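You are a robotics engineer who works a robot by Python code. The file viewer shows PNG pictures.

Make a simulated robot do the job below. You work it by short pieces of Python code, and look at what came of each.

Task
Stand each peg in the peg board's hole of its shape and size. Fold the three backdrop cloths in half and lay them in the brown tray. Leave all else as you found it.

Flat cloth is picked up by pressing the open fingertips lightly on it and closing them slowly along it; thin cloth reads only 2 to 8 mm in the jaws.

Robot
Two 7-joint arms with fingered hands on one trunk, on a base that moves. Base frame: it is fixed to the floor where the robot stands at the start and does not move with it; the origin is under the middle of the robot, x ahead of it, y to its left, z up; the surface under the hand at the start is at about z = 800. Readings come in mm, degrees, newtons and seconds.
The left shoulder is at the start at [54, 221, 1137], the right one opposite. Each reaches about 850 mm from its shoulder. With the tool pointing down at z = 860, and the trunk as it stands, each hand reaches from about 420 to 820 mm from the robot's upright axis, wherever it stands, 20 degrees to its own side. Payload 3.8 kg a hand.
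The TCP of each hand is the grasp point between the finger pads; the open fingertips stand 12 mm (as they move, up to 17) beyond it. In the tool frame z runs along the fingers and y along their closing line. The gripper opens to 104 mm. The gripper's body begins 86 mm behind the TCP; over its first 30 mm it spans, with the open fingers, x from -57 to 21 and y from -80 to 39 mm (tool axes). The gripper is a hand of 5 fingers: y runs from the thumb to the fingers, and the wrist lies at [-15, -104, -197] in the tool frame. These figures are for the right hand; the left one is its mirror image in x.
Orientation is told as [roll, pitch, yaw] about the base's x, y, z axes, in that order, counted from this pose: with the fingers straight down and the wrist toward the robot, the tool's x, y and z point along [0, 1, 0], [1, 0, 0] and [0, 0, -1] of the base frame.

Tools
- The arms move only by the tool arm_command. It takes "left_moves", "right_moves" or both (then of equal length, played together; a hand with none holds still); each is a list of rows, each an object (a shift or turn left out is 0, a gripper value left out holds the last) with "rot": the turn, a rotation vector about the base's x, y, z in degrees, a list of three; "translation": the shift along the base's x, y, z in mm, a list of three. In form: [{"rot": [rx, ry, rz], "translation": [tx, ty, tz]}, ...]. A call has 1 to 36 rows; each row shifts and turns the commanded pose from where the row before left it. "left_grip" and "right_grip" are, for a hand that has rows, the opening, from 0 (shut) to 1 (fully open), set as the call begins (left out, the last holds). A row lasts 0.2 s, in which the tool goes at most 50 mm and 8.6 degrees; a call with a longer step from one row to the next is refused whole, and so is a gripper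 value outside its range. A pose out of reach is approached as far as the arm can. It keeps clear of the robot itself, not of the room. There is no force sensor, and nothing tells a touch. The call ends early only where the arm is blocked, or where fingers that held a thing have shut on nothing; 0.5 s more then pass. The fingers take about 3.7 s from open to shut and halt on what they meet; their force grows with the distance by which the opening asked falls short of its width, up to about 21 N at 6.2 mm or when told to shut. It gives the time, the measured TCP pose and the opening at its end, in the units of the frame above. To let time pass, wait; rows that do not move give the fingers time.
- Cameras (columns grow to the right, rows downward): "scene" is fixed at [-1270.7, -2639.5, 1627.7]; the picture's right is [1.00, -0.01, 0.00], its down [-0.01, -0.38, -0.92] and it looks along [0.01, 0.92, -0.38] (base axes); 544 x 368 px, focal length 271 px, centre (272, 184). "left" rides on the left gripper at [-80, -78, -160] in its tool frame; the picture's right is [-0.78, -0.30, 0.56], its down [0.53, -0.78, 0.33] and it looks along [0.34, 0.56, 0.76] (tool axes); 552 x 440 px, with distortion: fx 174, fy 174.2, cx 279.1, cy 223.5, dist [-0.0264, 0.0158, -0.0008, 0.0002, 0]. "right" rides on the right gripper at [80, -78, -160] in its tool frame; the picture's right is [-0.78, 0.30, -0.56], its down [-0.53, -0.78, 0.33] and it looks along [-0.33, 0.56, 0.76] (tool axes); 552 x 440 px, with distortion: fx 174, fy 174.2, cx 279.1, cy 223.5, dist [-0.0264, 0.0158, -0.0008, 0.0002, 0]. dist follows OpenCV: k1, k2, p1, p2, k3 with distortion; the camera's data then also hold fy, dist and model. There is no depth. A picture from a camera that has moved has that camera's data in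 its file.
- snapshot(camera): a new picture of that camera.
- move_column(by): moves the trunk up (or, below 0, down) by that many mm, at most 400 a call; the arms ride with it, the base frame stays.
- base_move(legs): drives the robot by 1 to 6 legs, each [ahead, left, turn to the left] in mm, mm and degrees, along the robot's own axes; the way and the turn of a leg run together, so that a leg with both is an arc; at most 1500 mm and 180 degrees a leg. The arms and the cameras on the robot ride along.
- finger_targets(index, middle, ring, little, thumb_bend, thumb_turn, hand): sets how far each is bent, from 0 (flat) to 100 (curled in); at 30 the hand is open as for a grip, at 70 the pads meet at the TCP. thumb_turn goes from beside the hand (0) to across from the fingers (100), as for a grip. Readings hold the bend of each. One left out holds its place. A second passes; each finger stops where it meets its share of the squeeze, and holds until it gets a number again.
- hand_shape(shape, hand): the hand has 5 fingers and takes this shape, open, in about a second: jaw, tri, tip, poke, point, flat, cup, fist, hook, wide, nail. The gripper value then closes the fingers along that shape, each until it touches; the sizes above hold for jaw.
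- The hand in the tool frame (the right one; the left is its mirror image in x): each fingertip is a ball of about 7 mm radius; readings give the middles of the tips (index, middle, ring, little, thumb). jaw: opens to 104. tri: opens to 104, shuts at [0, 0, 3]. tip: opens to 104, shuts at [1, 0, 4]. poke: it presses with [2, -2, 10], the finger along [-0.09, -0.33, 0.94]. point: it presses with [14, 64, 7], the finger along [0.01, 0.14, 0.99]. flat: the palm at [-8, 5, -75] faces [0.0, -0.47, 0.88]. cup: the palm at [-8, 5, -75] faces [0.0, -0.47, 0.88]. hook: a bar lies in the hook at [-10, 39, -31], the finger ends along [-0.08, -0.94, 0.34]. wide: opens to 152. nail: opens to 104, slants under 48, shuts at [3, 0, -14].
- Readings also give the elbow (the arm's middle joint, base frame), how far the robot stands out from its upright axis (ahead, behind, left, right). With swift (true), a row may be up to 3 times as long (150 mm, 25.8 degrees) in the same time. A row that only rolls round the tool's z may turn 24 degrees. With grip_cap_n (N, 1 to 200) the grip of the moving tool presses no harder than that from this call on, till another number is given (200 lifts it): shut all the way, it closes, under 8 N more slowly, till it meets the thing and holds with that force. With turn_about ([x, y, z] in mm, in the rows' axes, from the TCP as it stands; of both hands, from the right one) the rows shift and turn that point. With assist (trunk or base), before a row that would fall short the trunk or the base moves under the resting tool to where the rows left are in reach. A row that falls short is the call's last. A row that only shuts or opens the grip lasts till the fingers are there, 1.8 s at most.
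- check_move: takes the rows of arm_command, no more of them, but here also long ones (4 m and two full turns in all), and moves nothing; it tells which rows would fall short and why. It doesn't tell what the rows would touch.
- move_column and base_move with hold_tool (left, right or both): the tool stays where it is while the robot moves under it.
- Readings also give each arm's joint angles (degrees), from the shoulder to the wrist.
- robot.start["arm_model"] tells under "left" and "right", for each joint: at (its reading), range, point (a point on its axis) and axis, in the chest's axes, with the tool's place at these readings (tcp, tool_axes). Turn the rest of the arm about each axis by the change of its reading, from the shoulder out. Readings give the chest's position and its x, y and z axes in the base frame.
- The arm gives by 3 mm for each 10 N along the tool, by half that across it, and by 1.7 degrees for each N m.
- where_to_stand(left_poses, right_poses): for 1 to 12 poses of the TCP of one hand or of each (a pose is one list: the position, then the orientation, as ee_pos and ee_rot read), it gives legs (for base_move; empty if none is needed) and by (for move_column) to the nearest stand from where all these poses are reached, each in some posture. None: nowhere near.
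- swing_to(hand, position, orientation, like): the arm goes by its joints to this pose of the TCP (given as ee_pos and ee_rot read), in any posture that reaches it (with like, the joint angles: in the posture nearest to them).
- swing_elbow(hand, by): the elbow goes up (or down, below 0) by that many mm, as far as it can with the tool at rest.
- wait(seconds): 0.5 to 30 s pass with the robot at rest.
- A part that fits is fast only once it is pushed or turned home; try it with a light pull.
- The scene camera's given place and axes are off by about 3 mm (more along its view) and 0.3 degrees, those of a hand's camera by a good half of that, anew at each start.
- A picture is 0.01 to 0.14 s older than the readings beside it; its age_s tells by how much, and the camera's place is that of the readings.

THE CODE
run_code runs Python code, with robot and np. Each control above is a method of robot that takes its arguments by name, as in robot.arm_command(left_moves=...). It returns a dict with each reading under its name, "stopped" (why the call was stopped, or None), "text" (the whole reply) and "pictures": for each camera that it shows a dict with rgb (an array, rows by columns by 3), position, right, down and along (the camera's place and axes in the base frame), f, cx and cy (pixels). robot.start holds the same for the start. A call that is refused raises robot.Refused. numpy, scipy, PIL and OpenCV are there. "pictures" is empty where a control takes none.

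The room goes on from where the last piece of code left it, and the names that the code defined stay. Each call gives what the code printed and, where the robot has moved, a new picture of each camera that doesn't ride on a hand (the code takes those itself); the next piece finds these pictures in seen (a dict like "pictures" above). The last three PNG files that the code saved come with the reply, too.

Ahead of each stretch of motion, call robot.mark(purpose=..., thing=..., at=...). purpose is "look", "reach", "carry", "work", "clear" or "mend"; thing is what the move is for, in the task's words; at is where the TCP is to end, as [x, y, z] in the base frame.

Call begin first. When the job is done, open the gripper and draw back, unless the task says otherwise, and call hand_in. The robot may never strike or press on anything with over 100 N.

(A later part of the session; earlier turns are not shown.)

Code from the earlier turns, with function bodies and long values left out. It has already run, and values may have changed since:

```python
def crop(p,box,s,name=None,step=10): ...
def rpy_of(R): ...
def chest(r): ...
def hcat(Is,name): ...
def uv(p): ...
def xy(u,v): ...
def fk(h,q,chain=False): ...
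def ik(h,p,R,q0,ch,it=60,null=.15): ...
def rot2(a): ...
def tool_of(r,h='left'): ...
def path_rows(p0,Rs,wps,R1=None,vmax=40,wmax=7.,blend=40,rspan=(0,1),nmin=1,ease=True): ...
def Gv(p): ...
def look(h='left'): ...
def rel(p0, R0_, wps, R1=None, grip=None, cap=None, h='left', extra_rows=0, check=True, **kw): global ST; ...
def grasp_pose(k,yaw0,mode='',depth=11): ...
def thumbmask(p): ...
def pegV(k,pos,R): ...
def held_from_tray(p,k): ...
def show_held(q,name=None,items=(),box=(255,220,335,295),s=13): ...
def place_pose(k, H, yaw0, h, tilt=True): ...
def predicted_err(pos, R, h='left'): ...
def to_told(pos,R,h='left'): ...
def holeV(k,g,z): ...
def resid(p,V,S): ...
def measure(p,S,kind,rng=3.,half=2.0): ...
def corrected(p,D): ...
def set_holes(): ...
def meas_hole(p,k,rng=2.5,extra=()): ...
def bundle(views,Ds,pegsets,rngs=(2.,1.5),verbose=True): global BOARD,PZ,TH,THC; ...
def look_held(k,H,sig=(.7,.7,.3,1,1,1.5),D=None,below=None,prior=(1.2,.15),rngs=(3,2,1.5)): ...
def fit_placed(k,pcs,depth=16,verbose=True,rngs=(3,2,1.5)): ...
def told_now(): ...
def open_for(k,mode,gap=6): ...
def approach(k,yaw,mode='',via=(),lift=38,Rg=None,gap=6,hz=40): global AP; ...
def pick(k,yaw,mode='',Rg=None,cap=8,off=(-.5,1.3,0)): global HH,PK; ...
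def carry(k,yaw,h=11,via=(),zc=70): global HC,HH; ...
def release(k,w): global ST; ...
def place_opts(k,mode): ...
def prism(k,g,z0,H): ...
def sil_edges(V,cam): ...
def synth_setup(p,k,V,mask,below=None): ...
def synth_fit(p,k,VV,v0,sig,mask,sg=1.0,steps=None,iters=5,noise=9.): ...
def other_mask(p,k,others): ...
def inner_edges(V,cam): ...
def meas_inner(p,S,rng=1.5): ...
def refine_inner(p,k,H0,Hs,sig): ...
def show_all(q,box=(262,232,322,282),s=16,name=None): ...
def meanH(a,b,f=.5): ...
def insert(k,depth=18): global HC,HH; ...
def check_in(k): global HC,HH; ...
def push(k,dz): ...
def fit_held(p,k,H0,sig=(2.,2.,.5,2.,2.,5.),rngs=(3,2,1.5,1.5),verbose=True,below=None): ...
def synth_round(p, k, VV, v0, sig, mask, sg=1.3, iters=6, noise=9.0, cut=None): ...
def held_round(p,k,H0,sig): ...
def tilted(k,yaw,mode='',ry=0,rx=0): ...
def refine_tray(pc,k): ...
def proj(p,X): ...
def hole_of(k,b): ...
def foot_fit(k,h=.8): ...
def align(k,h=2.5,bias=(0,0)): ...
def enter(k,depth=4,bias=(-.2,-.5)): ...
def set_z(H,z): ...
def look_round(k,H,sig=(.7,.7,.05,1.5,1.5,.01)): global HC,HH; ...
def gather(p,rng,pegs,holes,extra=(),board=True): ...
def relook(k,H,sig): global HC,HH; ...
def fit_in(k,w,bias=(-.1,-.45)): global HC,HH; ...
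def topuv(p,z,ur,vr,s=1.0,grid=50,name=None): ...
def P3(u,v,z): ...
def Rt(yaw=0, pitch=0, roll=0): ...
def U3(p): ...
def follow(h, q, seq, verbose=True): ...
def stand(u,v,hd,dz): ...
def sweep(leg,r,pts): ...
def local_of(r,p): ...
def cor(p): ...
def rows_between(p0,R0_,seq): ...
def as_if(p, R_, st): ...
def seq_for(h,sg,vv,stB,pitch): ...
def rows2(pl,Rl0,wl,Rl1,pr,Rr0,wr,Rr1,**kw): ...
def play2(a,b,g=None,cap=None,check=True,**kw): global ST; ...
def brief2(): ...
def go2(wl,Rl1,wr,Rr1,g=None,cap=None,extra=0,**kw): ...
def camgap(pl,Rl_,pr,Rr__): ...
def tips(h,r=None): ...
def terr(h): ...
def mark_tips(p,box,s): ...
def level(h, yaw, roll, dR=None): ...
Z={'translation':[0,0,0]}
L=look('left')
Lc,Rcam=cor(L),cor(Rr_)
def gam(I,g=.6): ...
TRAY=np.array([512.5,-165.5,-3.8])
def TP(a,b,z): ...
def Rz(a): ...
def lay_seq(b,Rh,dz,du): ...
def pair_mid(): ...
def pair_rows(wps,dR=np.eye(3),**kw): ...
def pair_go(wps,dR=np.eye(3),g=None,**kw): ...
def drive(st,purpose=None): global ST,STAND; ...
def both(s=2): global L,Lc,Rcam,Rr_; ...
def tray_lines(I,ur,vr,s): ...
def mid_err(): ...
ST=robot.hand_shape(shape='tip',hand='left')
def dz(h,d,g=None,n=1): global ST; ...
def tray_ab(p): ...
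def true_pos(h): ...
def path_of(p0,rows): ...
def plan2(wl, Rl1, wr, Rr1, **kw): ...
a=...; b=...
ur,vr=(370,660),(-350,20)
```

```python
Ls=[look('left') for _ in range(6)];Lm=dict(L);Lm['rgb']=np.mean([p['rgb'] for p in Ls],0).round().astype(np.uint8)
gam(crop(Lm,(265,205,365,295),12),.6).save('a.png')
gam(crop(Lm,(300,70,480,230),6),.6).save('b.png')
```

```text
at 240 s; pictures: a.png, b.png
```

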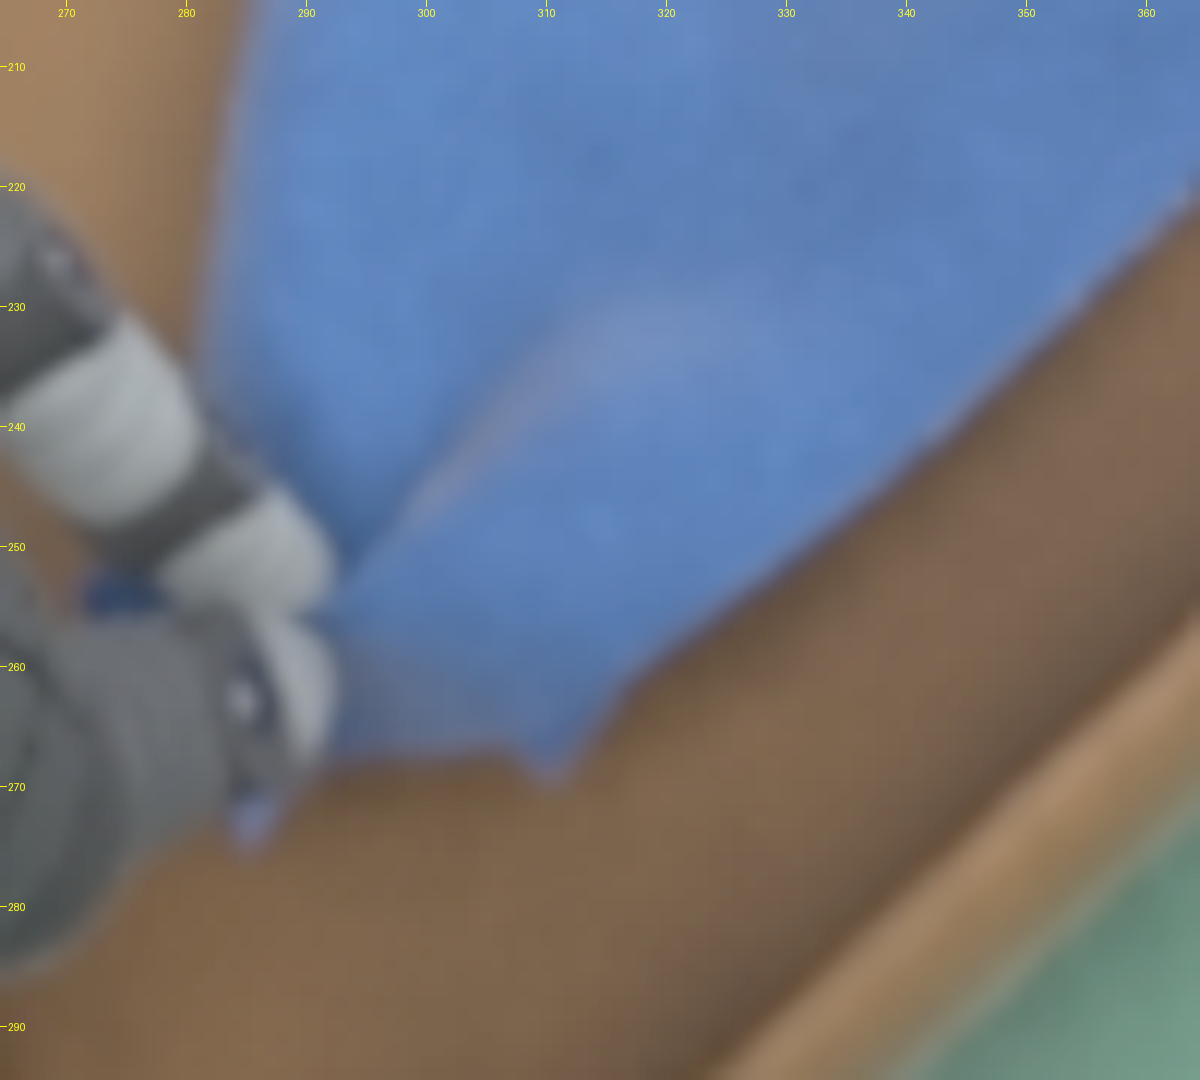

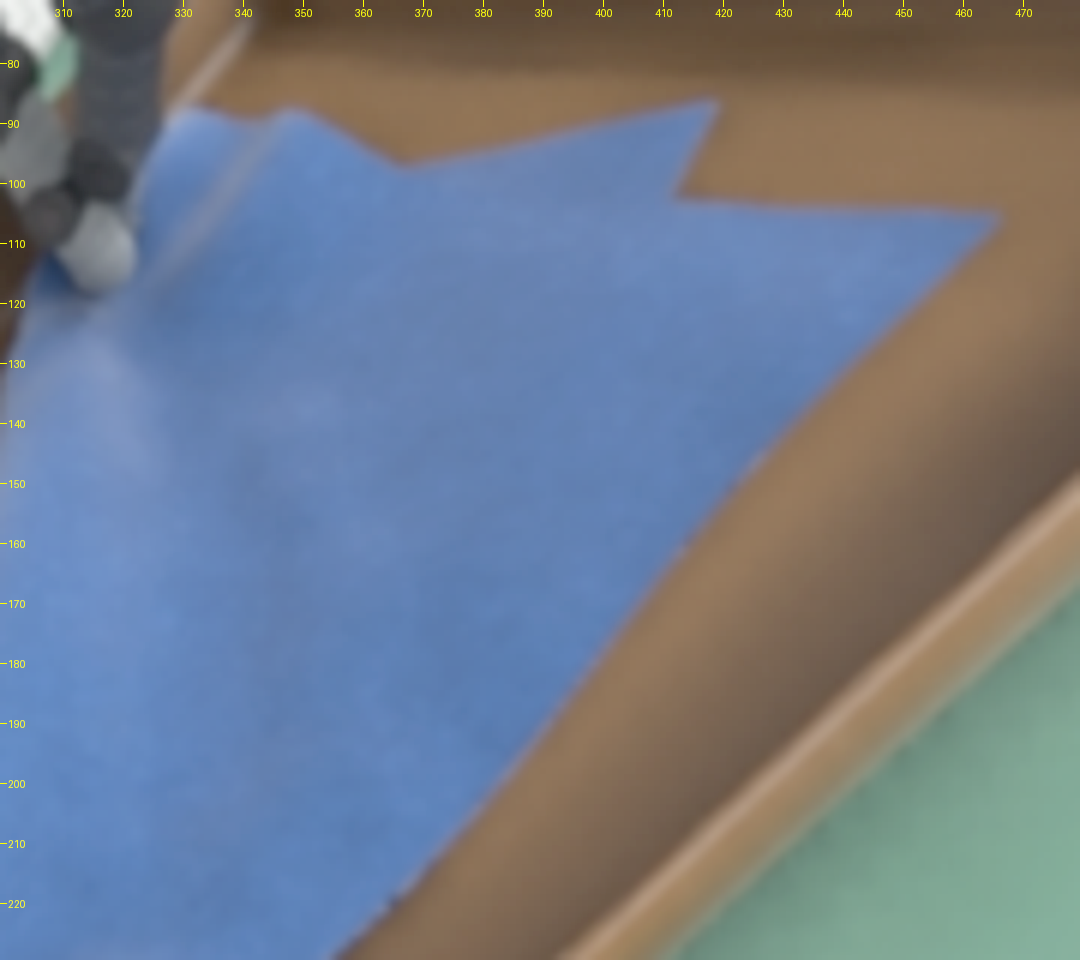

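```python
robot.mark(purpose='mend',thing='blue backdrop cloth',at=[float(v) for v in TP(-50,100,858)])
rel(true_pos('left'),tool_of(ST,'left')[1],[TP(-50,100,858)],vmax=12);both()
gam(crop(L,(265,205,365,295),12),.6).save('a.png')
```

```text
t 241.3 left [431.6, -211.7, 863.8] [-0.1, -1.8, -38.7] w 0.0 q [40.9, 33.6, -75.0, 97.5, 12.7, -60.6, 65.7] elb [345.9, 191.0, 1128.9] chest z 1322.1
at 241 s; pictures: scene, l.png, r.png, a.png
```

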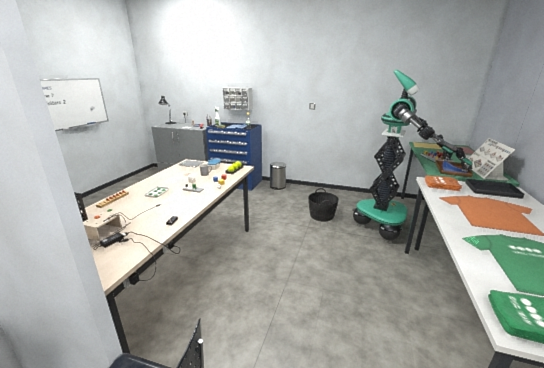

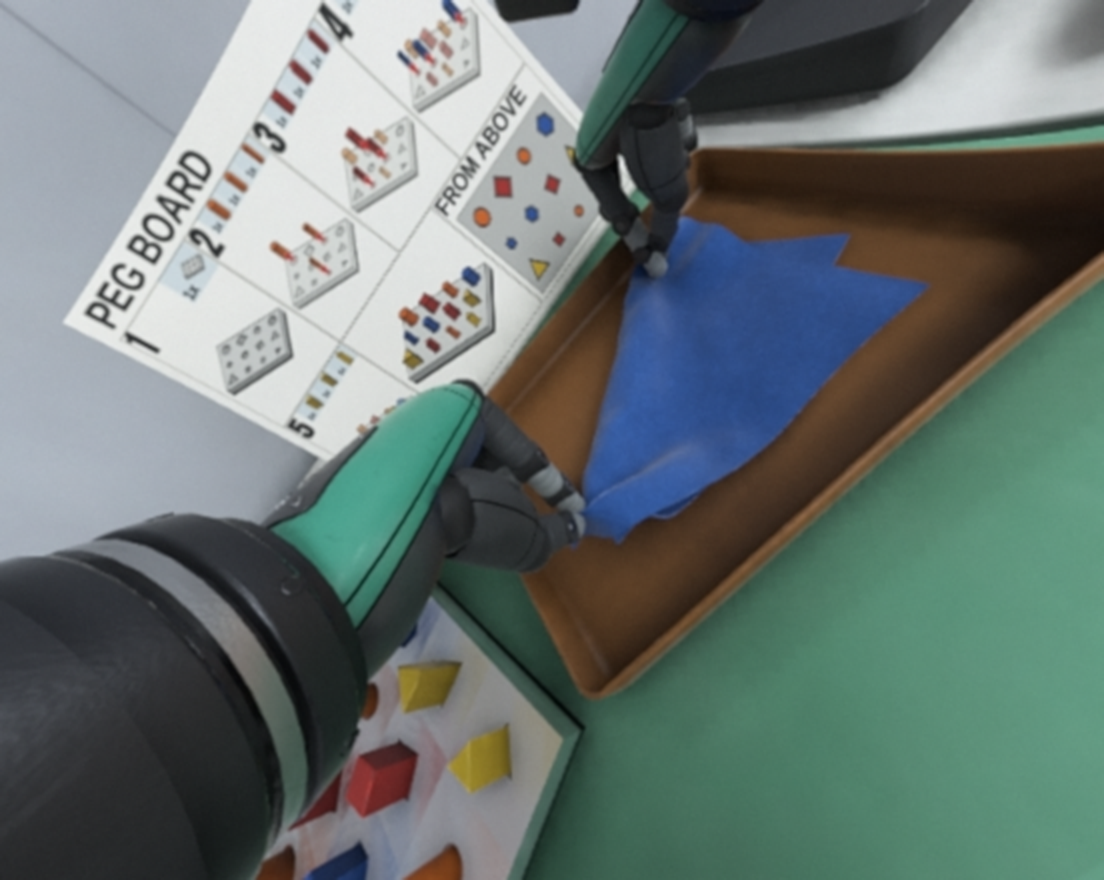

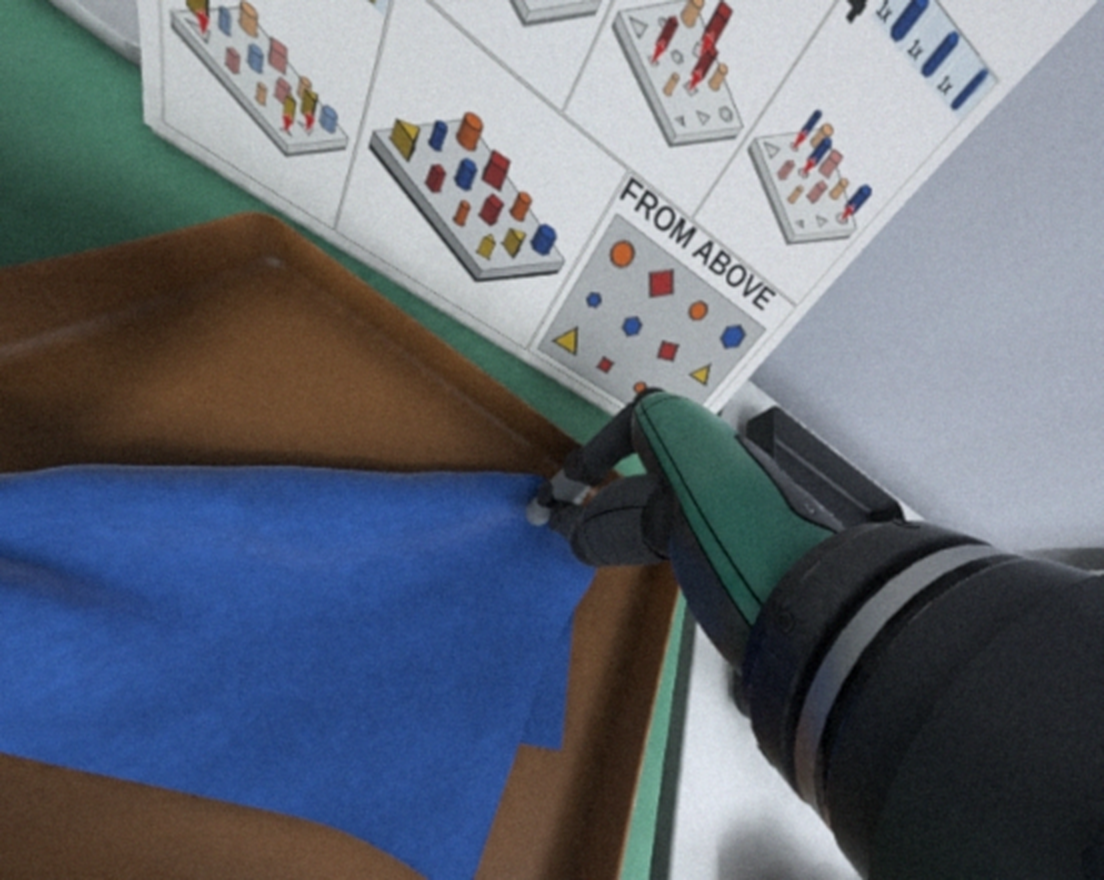

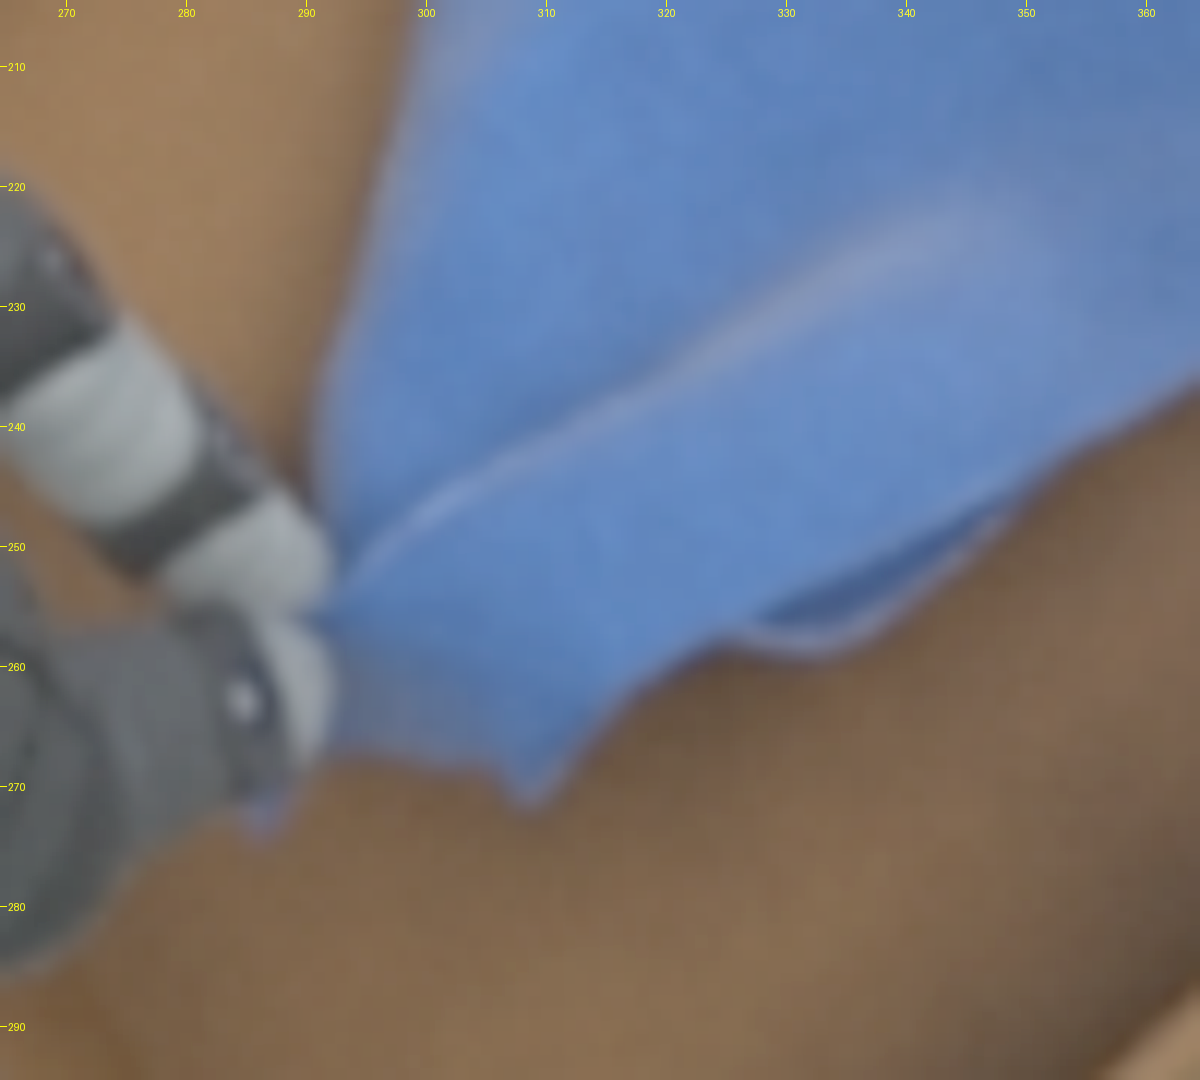

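```python
a,b=plan2([TP(-18,90,836)],None,[TP(80,-73,843),TP(106,-80,845)],None,vmax=9,blend=10)
robot.mark(purpose='mend',thing='blue backdrop cloth',at=[float(v) for v in TP(106,-80,845)])
play2(a,b);both()
hcat([gam(tray_lines(topuv(p,806,ur,vr,2.3),ur,vr,2.3),.7) for p in(Lc,Rcam)],'t.png')
```

```text
span [207. 206. 205. 205. 206. 207. 209. 210. 211.]
left uvz [506.8 -74.4 841.9] rpy [0.1, -2.1, -38.8] w 0.0 q [ 42.  28. -75.  86.  13. -56.  63.] elb [ 272.  265. 1123.] bend [70.0, 100.0, 100.0, 100.0, 70.0, 100.0]
right uvz [ 612.4 -257.   843.6] rpy [8.0, -1.3, -14.8] w 1.6 q [  59.   16.  -81.   38. -106.   27. -171.] elb [ 210. -342. 1175.] bend [72.0, 65.0, 100.0, 100.0, 74.0, 100.0]
t 243.4 chest z 1322.1 out [700.0, 380.0, 410.0, 340.0]
at 243 s; pictures: scene, l.png, r.png, t.png
```

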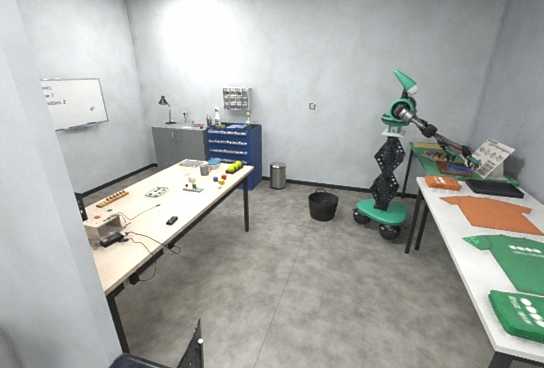

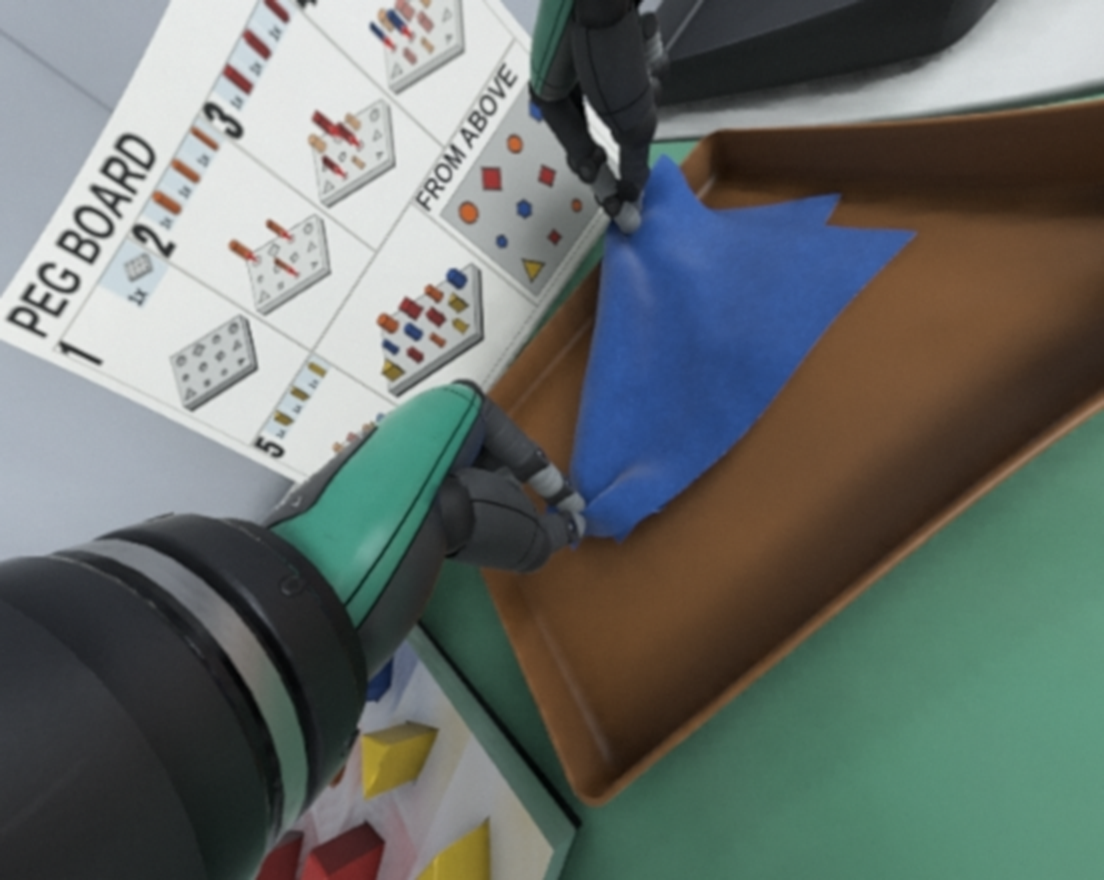

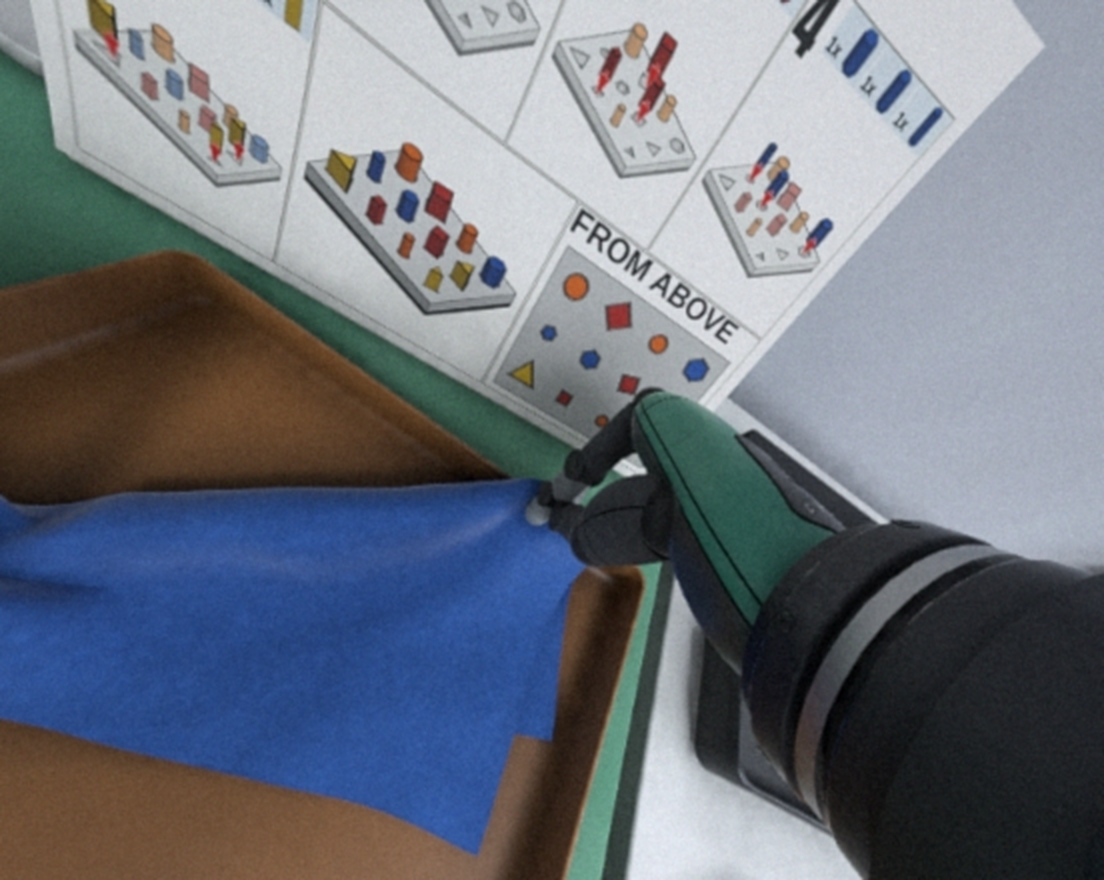

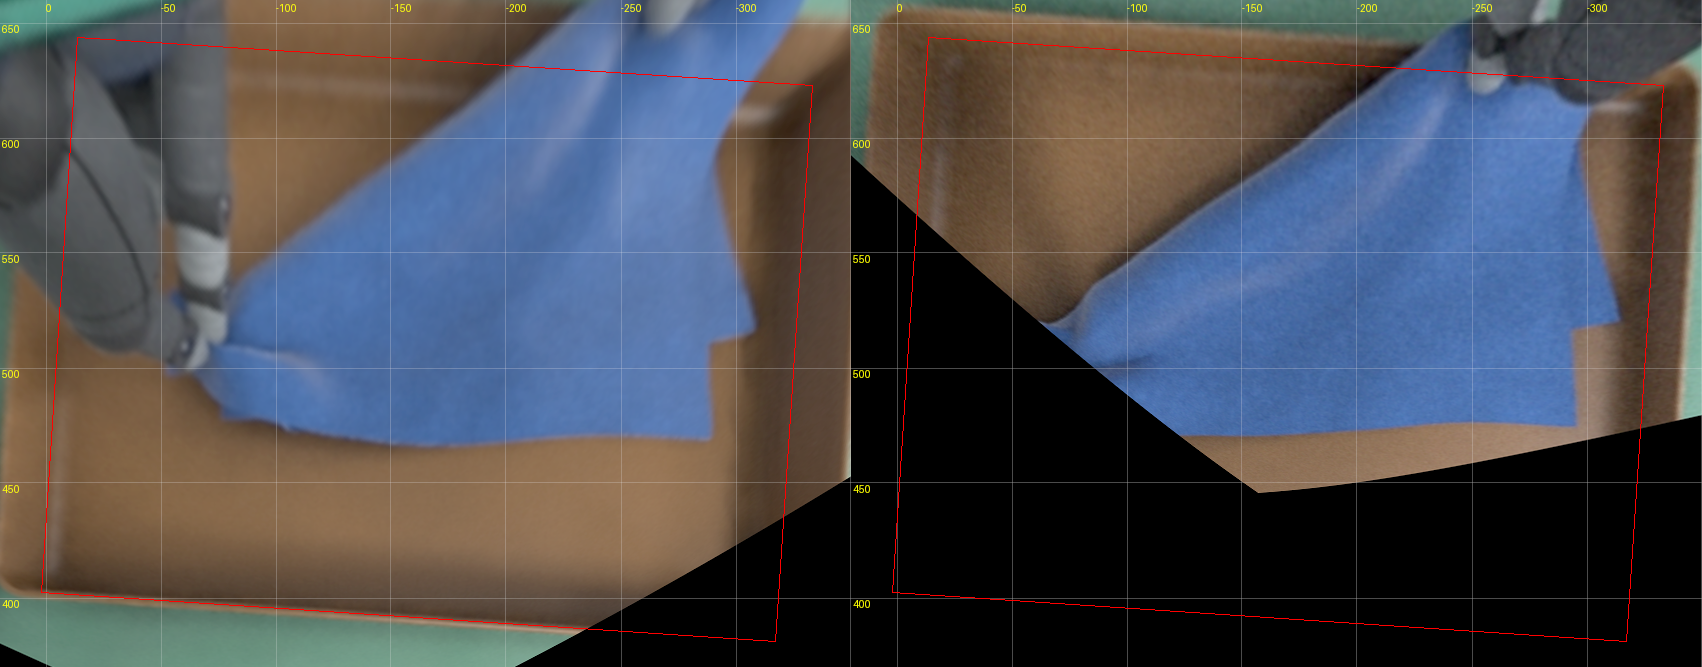

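```python
a,b=plan2([TP(-20,102,826),TP(-20,102,814.3)],None,[TP(100,-68,843)],None,vmax=7,blend=6)
robot.mark(purpose='mend',thing='blue backdrop cloth',at=[float(v) for v in TP(-20,102,814)])
z0=ST['left_ee_pos'][2]+sum(r['translation'][2] for r in a)
play2(a,b);print('left short by',ST['left_ee_pos'][2]-z0)
```

```text
span [211. 211. 213. 213. 211. 210.]
left uvz [506.4 -62.4 821.6] rpy [0.1, -2.1, -38.8] w 0.0 q [ 40.  29. -75.  84.  11. -52.  64.] elb [ 266.  268. 1119.] bend [70.0, 100.0, 100.0, 100.0, 70.0, 100.0]
right uvz [ 607.6 -246.4  842.1] rpy [8.0, -1.4, -14.9] w 1.2 q [  59.   17.  -83.   42. -111.   27. -165.] elb [ 208. -347. 1174.] bend [72.0, 62.0, 100.0, 100.0, 71.0, 100.0]
t 244.9 chest z 1322.1 out [690.0, 380.0, 410.0, 340.0] 
left short by 1.0072992308980702
at 245 s; pictures: scene
```

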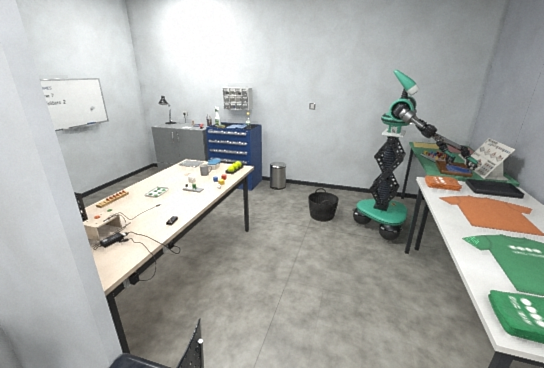

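```python
def T(x,y,z):return {'translation':[float(x),float(y),float(z)]}
def Tuv(u,v,z):x,y=xy(u,v);return T(x,y,z)
play2([Z]*7,[Tuv(-3,0,4),Tuv(-3,0,3)]+[Z]*5,g=(36,30),check=False);both()
hcat([gam(tray_lines(topuv(p,806,ur,vr,2.3),ur,vr,2.3),.7) for p in(Lc,Rcam)],'t.png')
```

```text
left uvz [506.4 -62.2 820.6] rpy [0.1, -2.1, -38.8] w 37.8 q [ 40.  29. -75.  84.  11. -52.  64.] elb [ 266.  268. 1118.] bend [56.0, 93.0, 95.0, 96.0, 56.0, 100.0]
right uvz [ 601.6 -245.7  848.2] rpy [8.1, -1.3, -14.8] w 28.1 q [  60.   20.  -84.   47. -114.   28. -160.] elb [ 203. -360. 1177.] bend [58.0, 59.0, 95.0, 96.0, 59.0, 100.0]
t 247.0 chest z 1322.1 out [690.0, 380.0, 410.0, 360.0]
at 247 s; pictures: scene, l.png, r.png, t.png
```

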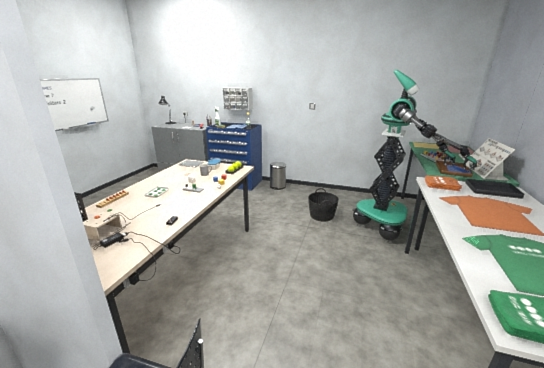

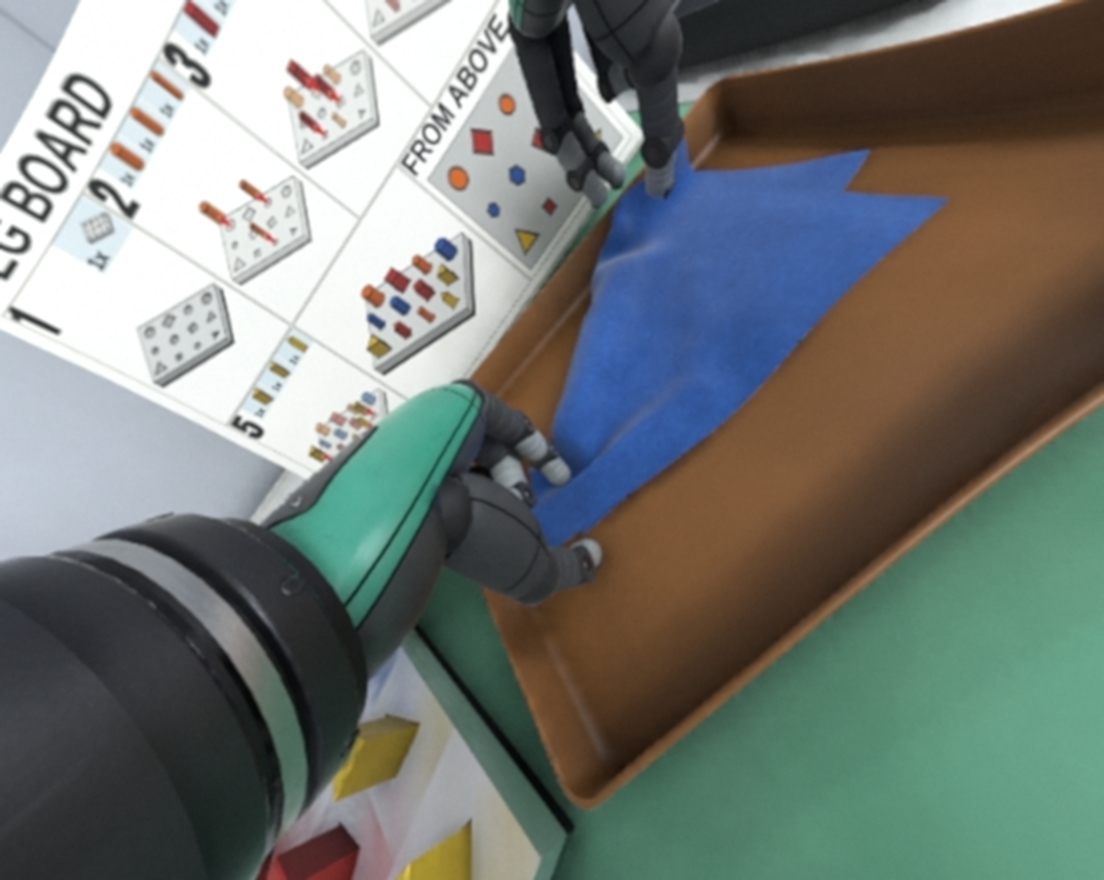

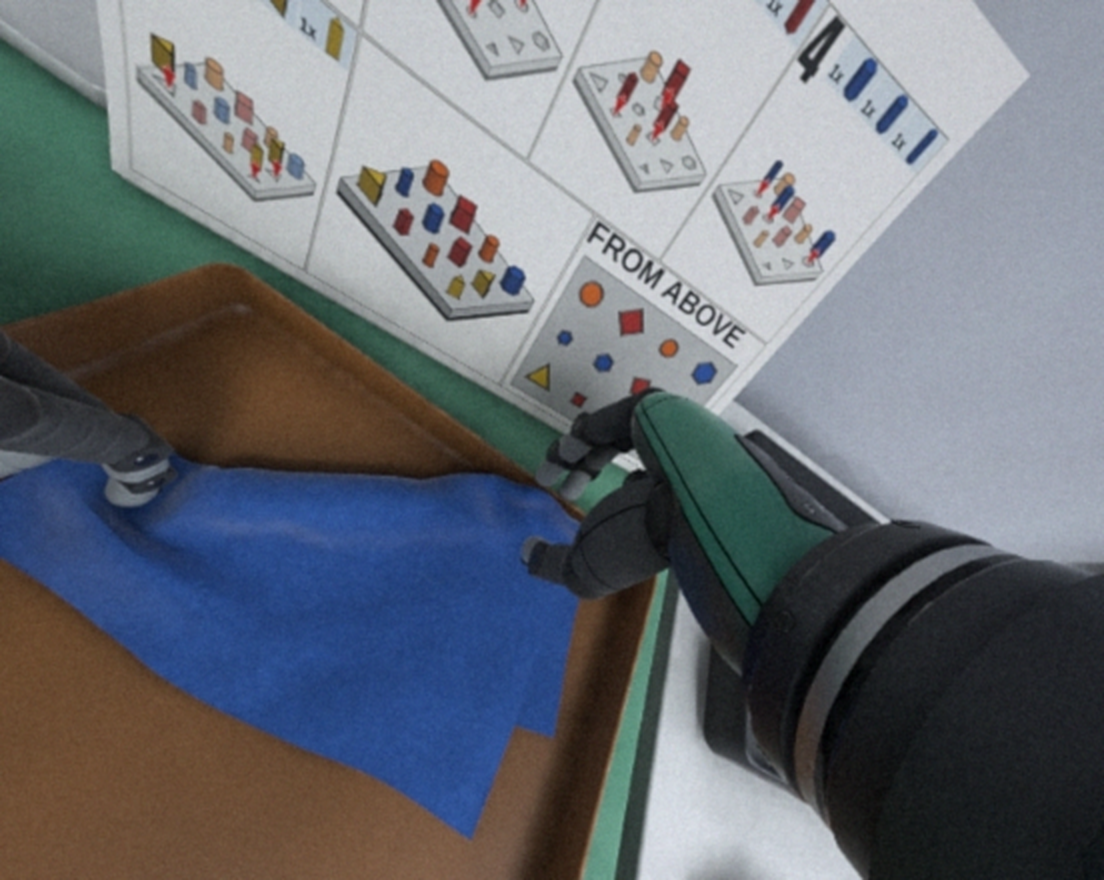

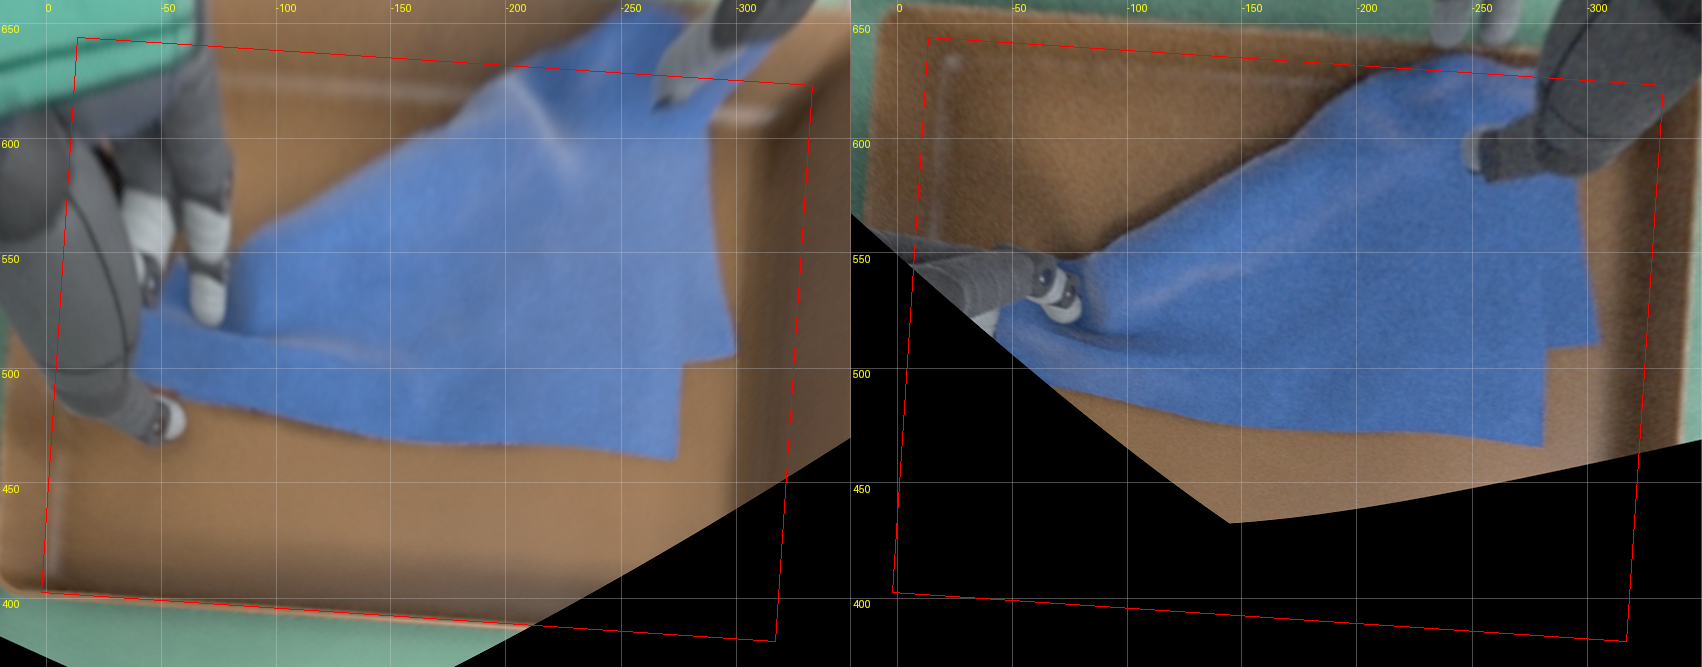

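```python
RRp=Rt(80,1.5,0);RLp=Rt(-14,2,0)
a,b=plan2([P3(503,-58,840),P3(505,-50,862)],RLp,[P3(590,-245,885),P3(476,-250,880)],RRp,vmax=22,blend=20,rspan=(.15,1))
robot.mark(purpose='mend',thing='blue backdrop cloth',at=[float(v) for v in P3(474,-251,814)])
if play2(a,b,g=(22,None)):
    ST=robot.hand_shape(shape='tip',hand='right');print(ST['right_fingertips']);both()
    hcat([gam(tray_lines(topuv(p,806,ur,vr,2.3),ur,vr,2.3),.7) for p in(Lc,Rcam)],'t.png')
```

```text
span [209. 209. 210. 211. 210. 207. 204. 201. 198. 197. 197. 197. 198. 201. 202. 203.]
NOT MOVED: right hand would fall short: row 5, 6, 7, 8, 9, 10, 11, 12, 13, 14 (row 5: joint 7 at its end (1 is at the shoulder); short by 5.0 mm and 4.0 degrees; another posture of the arm reaches the last pose; with assist the robot looks for a place from which the rows are in reach)
left fingertips at the last pose, as now bent (base frame): [[489.0, -227.0, 865.0], [469.0, -202.0, 915.0], [475.0, -186.0, 923.0], [480.0, -176.0, 930.0], [447.0, -198.0, 864.0]]
right fingertips at the last pose, as now bent (base frame): [[372.0, -370.0, 876.0], [387.0, -379.0, 876.0], [387.0, -413.0, 934.0], [396.0, -420.0, 941.0], [358.0, -414.0, 875.0]]
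at 247 s; pictures: scene
```

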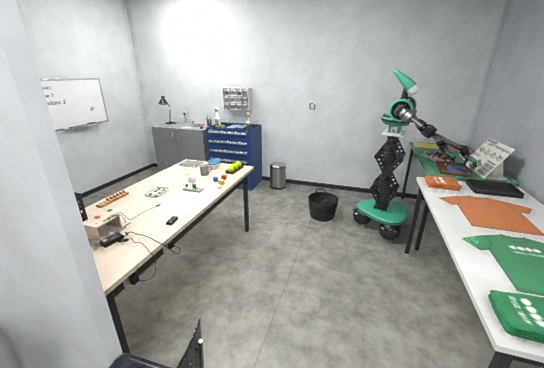

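```python
ch=chest(ST)
for yw in(30,45,60,80):
    print(yw);follow('right',np.array(ST['right_joint angles']),[(P3(500,-250,890),Rt(5,0,5),ch),(P3(476,-250,880),Rt(yw,0,0),ch),(P3(474,-251,815),Rt(yw,0,0),ch),(TP(-140,-100,1120),Rt(yw,0,0),ch),(TP(90,-100,960),Rt(yw,0,0),ch)])
    for r0 in(.3,.55):
        rows=path_rows(true_pos('right'),tool_of(ST,'right')[1],[P3(590,-245,885),P3(476,-250,880)],Rt(yw,1.5,0),vmax=22,blend=20,rspan=(r0,1))
        print(r0,len(rows),robot.check_move(right_moves=rows)['text'][:200].split('\n')[0])
```

```text
30
  right [ 500. -250.  890.] q [  69.   42. -100.   89. -136.   35. -124.] e 0.0 elb [ 154. -456. 1230.] mg 28
  right [ 476. -250.  880.] q [  84.   40. -124.   88. -114.   16. -154.] e 0.0 elb [ 174. -454. 1280.] mg 18
  right [ 474. -251.  815.] q [  79.   32. -130.   77. -123.    7. -143.] e 0.0 elb [ 193. -426. 1252.] mg 17
  right [ 366. -256. 1120.] q [  89.   74.  -89.  130. -101.   54. -162.] e 0.0 elb [  28. -529. 1319.] mg 10
  right [ 596. -271.  960.] q [  72.   29.  -86.   58.  -90.   41. -171.] e 95.6 elb [ 204. -407. 1238.] mg 1
0.3 9 every row is in reach
0.55 11 every row is in reach
45
  right [ 500. -250.  890.] q [  69.   42. -100.   89. -136.   35. -124.] e 0.0 elb [ 154. -456. 1230.] mg 28
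  right [ 476. -250.  880.] q [  63.   43.  -91.   81.  -90.   33. -171.] e 128.2 elb [ 143. -457. 1214.] mg 1
  right [ 474. -251.  815.] q [  52.   36.  -82.   68.  -90.   32. -171.] e 168.9 elb [ 142. -427. 1167.] mg 1
  right [ 366. -256. 1120.] q [  77.   72.  -76.  125.  -89.   56. -171.] e 53.7 elb [  34. -527. 1301.] mg 1
  right [ 596. -271.  960.] q [  67.   19.  -65.   38.  -89.   56. -171.] e 212.3 elb [ 224. -362. 1219.] mg 1
0.3 11 right hand would fall short: row 7, 8, 9, 10 (row 7: joint 7 at its end (1 is at the shoulder); short by 5.0 mm and 2.0 degrees; another posture of the arm reaches the last pose; with assist the robot
0.55 16 every row is in reach
60
  right [ 500. -250.  890.] q [  69.   42. -100.   89. -136.   35. -124.] e 0.0 elb [ 154. -456. 1230.] mg 28
  right [ 476. -250.  880.] q [  51.   35.  -65.   68.  -89.   53. -171.] e 229.8 elb [ 148. -422. 1167.] mg 1
  right [ 474. -251.  815.] q [  47.   25.  -60.   51.  -89.   52. -171.] e 277.6 elb [ 160. -382. 1141.] mg 1
  right [ 366. -256. 1120.] q [  49.   61.  -43.  118.  -87.   73. -171.] e 122.5 elb [  56. -509. 1234.] mg 1
  right [ 596. -271.  960.] q [  70.   11.  -57.   20.  -85.   64. -171.] e 303.5 elb [ 244. -327. 1233.] mg 1
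0.3 14 right hand would fall short: row 8, 9, 10, 11, 12, 13 (row 8: joint 7 at its end (1 is at the shoulder); short by 12.0 mm and 7.0 degrees; another posture of the arm reaches the last pose; with assist
0.55 20 right hand would fall short: row 15, 16, 17, 18, 19 (row 15: joint 7 at its end (1 is at the shoulder); short by 8.0 mm and 7.0 degrees; another posture of the arm reaches the last pose; with assist t
80
  right [ 500. -250.  890.] q [  69.   42. -100.   89. -136.   35. -124.] e 0.0 elb [ 154. -456. 1230.] mg 28
  right [ 476. -250.  880.] q [  57.   17.  -57.   36.  -88.   71. -171.] e 347.7 elb [ 206. -352. 1175.] mg 1
  right [ 474. -251.  815.] q [  54.   12.  -54.   21.  -85.   66. -171.] e 395.5 elb [ 210. -324. 1164.] mg 1
  right [ 366. -256. 1120.] q [  46.   47.  -33.  107.  -86.   91. -171.] e 193.4 elb [ 100. -472. 1189.] mg 1
  right [ 596. -271.  960.] q [  79.   -5.  -58.    3.  -84.   78. -171.] e 385.9 elb [ 268. -249. 1278.] mg 1
0.3 18 right hand would fall short: row 9, 10, 11, 12, 13, 14, 15, 16, 17 (row 9: joint 7 at its end (1 is at the shoulder); short by 9.0 mm and 6.0 degrees; another posture of the arm reaches the last pose;
0.55 27 right hand would fall short: row 23, 25 (row 23: joint 3, 5 at its end (1 is at the shoulder); short by 7.0 mm and 7.0 degrees; another posture of the arm reaches the last pose; with assist the robot
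at 247 s; pictures: scene
```

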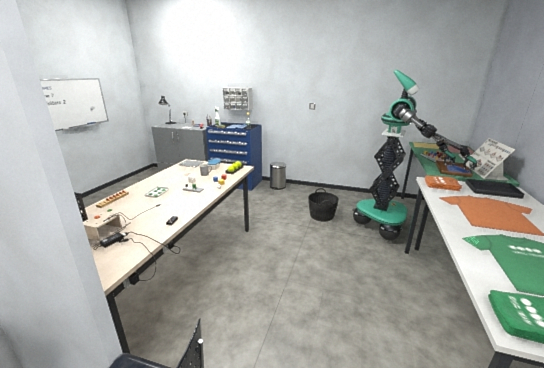

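```python
for yw in(60,80):
    print(yw)
    q,e,el,mg=ik('right',P3(476,-250,890),Rt(yw,0,0),[55,35,-70,90,70,-50,20],ch)
    o=follow('right',q,[(P3(476,-250,890),Rt(yw,0,0),ch),(P3(474,-251,815),Rt(yw,0,0),ch),(TP(-140,-100,1120),Rt(yw,0,0),ch),(TP(90,-100,960),Rt(yw,0,0),ch),(TP(-70,-100,825),Rt(yw,0,0),ch)])
    for st in(P3(560,-248,920),):
        q0=ik('right',st,Rt(4,0,6),ST['right_joint angles'],ch,null=0)[0];print(q0.round(),q.round())
        for t in np.linspace(0,1,7):
            p,R_=fk('right',q0+(q-q0)*t);print('   ',U3(ch[0]+ch[1]@p).round(),U3(ch[1]@R_[:,2]).round(2))
```

```text
60
  right [ 476. -250.  890.] q [ 40.  35. -51.  76.  79. -59. -53.] e 0.0 elb [ 120. -420. 1138.] mg 56
  right [ 474. -251.  815.] q [ 36.  27. -48.  62.  78. -55. -64.] e 0.0 elb [ 123. -385. 1112.] mg 50
  right [ 366. -256. 1120.] q [ 49.  63. -44. 119.  94. -71. -26.] e 0.0 elb [  49. -512. 1238.] mg 25
  right [ 596. -271.  960.] q [ 66.  13. -52.  29.  86. -67. -71.] e 0.0 elb [ 234. -336. 1217.] mg 27
  right [ 436. -261.  825.] q [ 31.  35. -48.  75.  79. -54. -59.] e 0.0 elb [  86. -417. 1115.] mg 58
[  68.   35.  -91.   76. -125.   38. -139.] [ 44.  37. -57.  76.  84. -56. -52.]
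    [ 560. -248.  920.] [-0.01  0.1  -0.99]
    [ 573. -150.  986.] [ 0.07  0.82 -0.57]
    [ 625. -160. 1074.] [0.45 0.88 0.12]
    [ 668. -254. 1090.] [0.86 0.3  0.41]
    [ 653. -339. 1013.] [ 0.93 -0.36  0.02]
    [ 577. -335.  914.] [ 0.57 -0.48 -0.67]
    [ 476. -250.  890.] [ 0. -0. -1.]
80
  right [ 476. -250.  890.] q [ 47.  29. -54.  63.  88. -70. -77.] e 0.0 elb [ 153. -401. 1150.] mg 45
  right [ 474. -251.  815.] q [ 44.  21. -50.  46.  85. -67. -89.] e 0.0 elb [ 163. -362. 1130.] mg 44
  right [ 366. -256. 1120.] q [ 57.  60. -51. 110. 105. -79. -48.] e 0.0 elb [  76. -506. 1245.] mg 34
  right [ 596. -271.  960.] q [  80.   -6.  -53.    3.   91.  -79. -108.] e 120.5 elb [ 269. -249. 1285.] mg 1
  right [ 436. -261.  825.] q [ 169.  -22.  -30.    3.   82. -105. -171.] e 1146.4 elb [  31. -125. 1587.] mg 1
[  68.   35.  -91.   76. -125.   38. -139.] [ 48.  30. -56.  63.  91. -69. -77.]
    [ 560. -248.  920.] [-0.01  0.1  -0.99]
    [ 589. -153.  995.] [ 0.1   0.81 -0.58]
    [ 653. -177. 1089.] [0.5  0.86 0.1 ]
    [ 695. -289. 1098.] [0.88 0.26 0.39]
    [ 668. -377. 1005.] [ 0.92 -0.4   0.  ]
    [ 578. -355.  900.] [ 0.54 -0.5  -0.68]
    [ 476. -250.  890.] [ 0.  0. -1.]
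at 247 s; pictures: none, as the robot has not moved
```

```python
qn=ik('right',P3(474,-250,895),Rt(72,1.5,0),[55,35,-70,90,70,-50,20],ch)[0];print(qn.round())
for u_,z_,j6 in((500,900,4),(480,880,4),(470,860,6)):
    q0=ik('right',P3(u_,-250,z_),Rt(4,0,6),ST['right_joint angles'],ch,null=0)[0];q0[5]=j6
    p,R_=fk('right',q0);print(q0.round(),U3(ch[0]+ch[1]@p).round(),rpy_of(ch[1]@R_).round())
    for t in np.linspace(0,1,7):
        p,R_=fk('right',q0+(qn-q0)*t);print('   ',U3(ch[0]+ch[1]@p).round(),U3(ch[1]@R_[:,2]).round(2))
```

```text
[ 45.  34. -55.  69.  89. -64. -68.]
[  65.   44.  -93.   90. -136.    4. -127.] [ 534. -156.  981.] [ 26. -24.  -5.]
    [ 534. -156.  981.] [ 0.25  0.51 -0.82]
    [ 574. -144. 1066.] [ 0.31  0.9  -0.29]
    [ 633. -218. 1125.] [0.63 0.72 0.29]
    [ 661. -332. 1097.] [0.91 0.08 0.42]
    [ 629. -397.  995.] [ 0.86 -0.5  -0.04]
    [ 551. -359.  899.] [ 0.49 -0.53 -0.7 ]
    [ 474. -250.  895.] [ 0.01  0.02 -1.  ]
[  61.   45.  -93.   92. -141.    4. -124.] [ 509. -155.  957.] [ 26. -22.  -4.]
    [ 509. -155.  957.] [ 0.22  0.51 -0.83]
    [ 554. -142. 1044.] [ 0.28  0.91 -0.31]
    [ 619. -215. 1108.] [0.62 0.73 0.28]
    [ 652. -331. 1086.] [0.91 0.08 0.42]
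    [ 623. -399.  989.] [ 0.86 -0.51 -0.03]
    [ 548. -362.  895.] [ 0.48 -0.53 -0.7 ]
    [ 474. -250.  895.] [ 0.01  0.02 -1.  ]
[  58.   45.  -92.   91. -144.    6. -123.] [ 496. -161.  926.] [ 25. -19.  -4.]
    [ 496. -161.  926.] [ 0.19  0.48 -0.86]
    [ 543. -143. 1015.] [ 0.27  0.9  -0.34]
    [ 611. -212. 1085.] [0.62 0.75 0.25]
    [ 647. -328. 1072.] [0.91 0.1  0.41]
    [ 620. -400.  980.] [ 0.86 -0.5  -0.03]
    [ 546. -363.  891.] [ 0.48 -0.54 -0.69]
    [ 474. -250.  895.] [ 0.01  0.02 -1.  ]
at 247 s; pictures: none, as the robot has not moved
```

```python
RRp=Rt(75,1.5,0)
a,b=plan2([P3(503,-58,835),P3(503,-45,848)],RLp,[P3(590,-250,890),P3(525,-285,925)],Rt(8,5,6),vmax=25,blend=20)
robot.mark(purpose='mend',thing='blue backdrop cloth',at=[float(v) for v in P3(474,-251,814)])
if play2(a,b,g=(22,None)):
    try:
        ST=robot.swing_to(hand='right',position=[float(v) for v in P3(476,-254,888)],orientation=[float(v) for v in rpy_of(RRp)],like=[float(v) for v in qn]);brief2()
        ST=robot.hand_shape(shape='tip',hand='right');print(ST['right_fingertips'])
    except robot.Refused as ex:print('refused',ex)
    both();hcat([gam(tray_lines(topuv(p,806,ur,vr,2.3),ur,vr,2.3),.7) for p in(Lc,Rcam)],'t.png')
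```

```text
span [209. 210. 215. 221. 229. 241. 249. 253.]
left uvz [510.3 -45.  853.9] rpy [-0.1, -1.5, -33.0] w 21.4 q [ 41.  32. -73.  91.  13. -60.  67.] elb [ 269.  285. 1128.] bend [61.0, 93.0, 95.0, 96.0, 62.0, 100.0]
right uvz [ 524.6 -290.   923.9] rpy [6.2, -5.0, -10.8] w 28.1 q [  61.   47.  -84.   87. -127.   33. -145.] elb [ 126. -471. 1215.] bend [58.0, 59.0, 95.0, 96.0, 59.0, 100.0]
t 248.9 chest z 1322.3 out [620.0, 380.0, 430.0, 480.0] 
left uvz [510.4 -45.1 854. ] rpy [-0.1, -1.5, -33.0] w 21.4 q [ 41.  32. -73.  91.  13. -60.  67.] elb [ 270.  284. 1128.] bend [61.0, 93.0, 95.0, 96.0, 62.0, 100.0]
right uvz [ 476.6 -253.7  888.1] rpy [0.1, -1.5, 56.2] w 28.1 q [ 45.  31. -52.  65.  89. -67. -73.] elb [ 142. -408. 1146.] bend [58.0, 59.0, 95.0, 96.0, 59.0, 100.0]
t 253.8 chest z 1321.8 out [570.0, 380.0, 430.0, 430.0] 
[[1.3, 58.4, 2.4], [-8.1, -3.9, -42.6], [-25.6, -7.1, -54.6], [-35.8, -7.9, -62.1], [-0.3, -59.2, 2.3]]
at 255 s; pictures: scene, l.png, r.png, t.png
```

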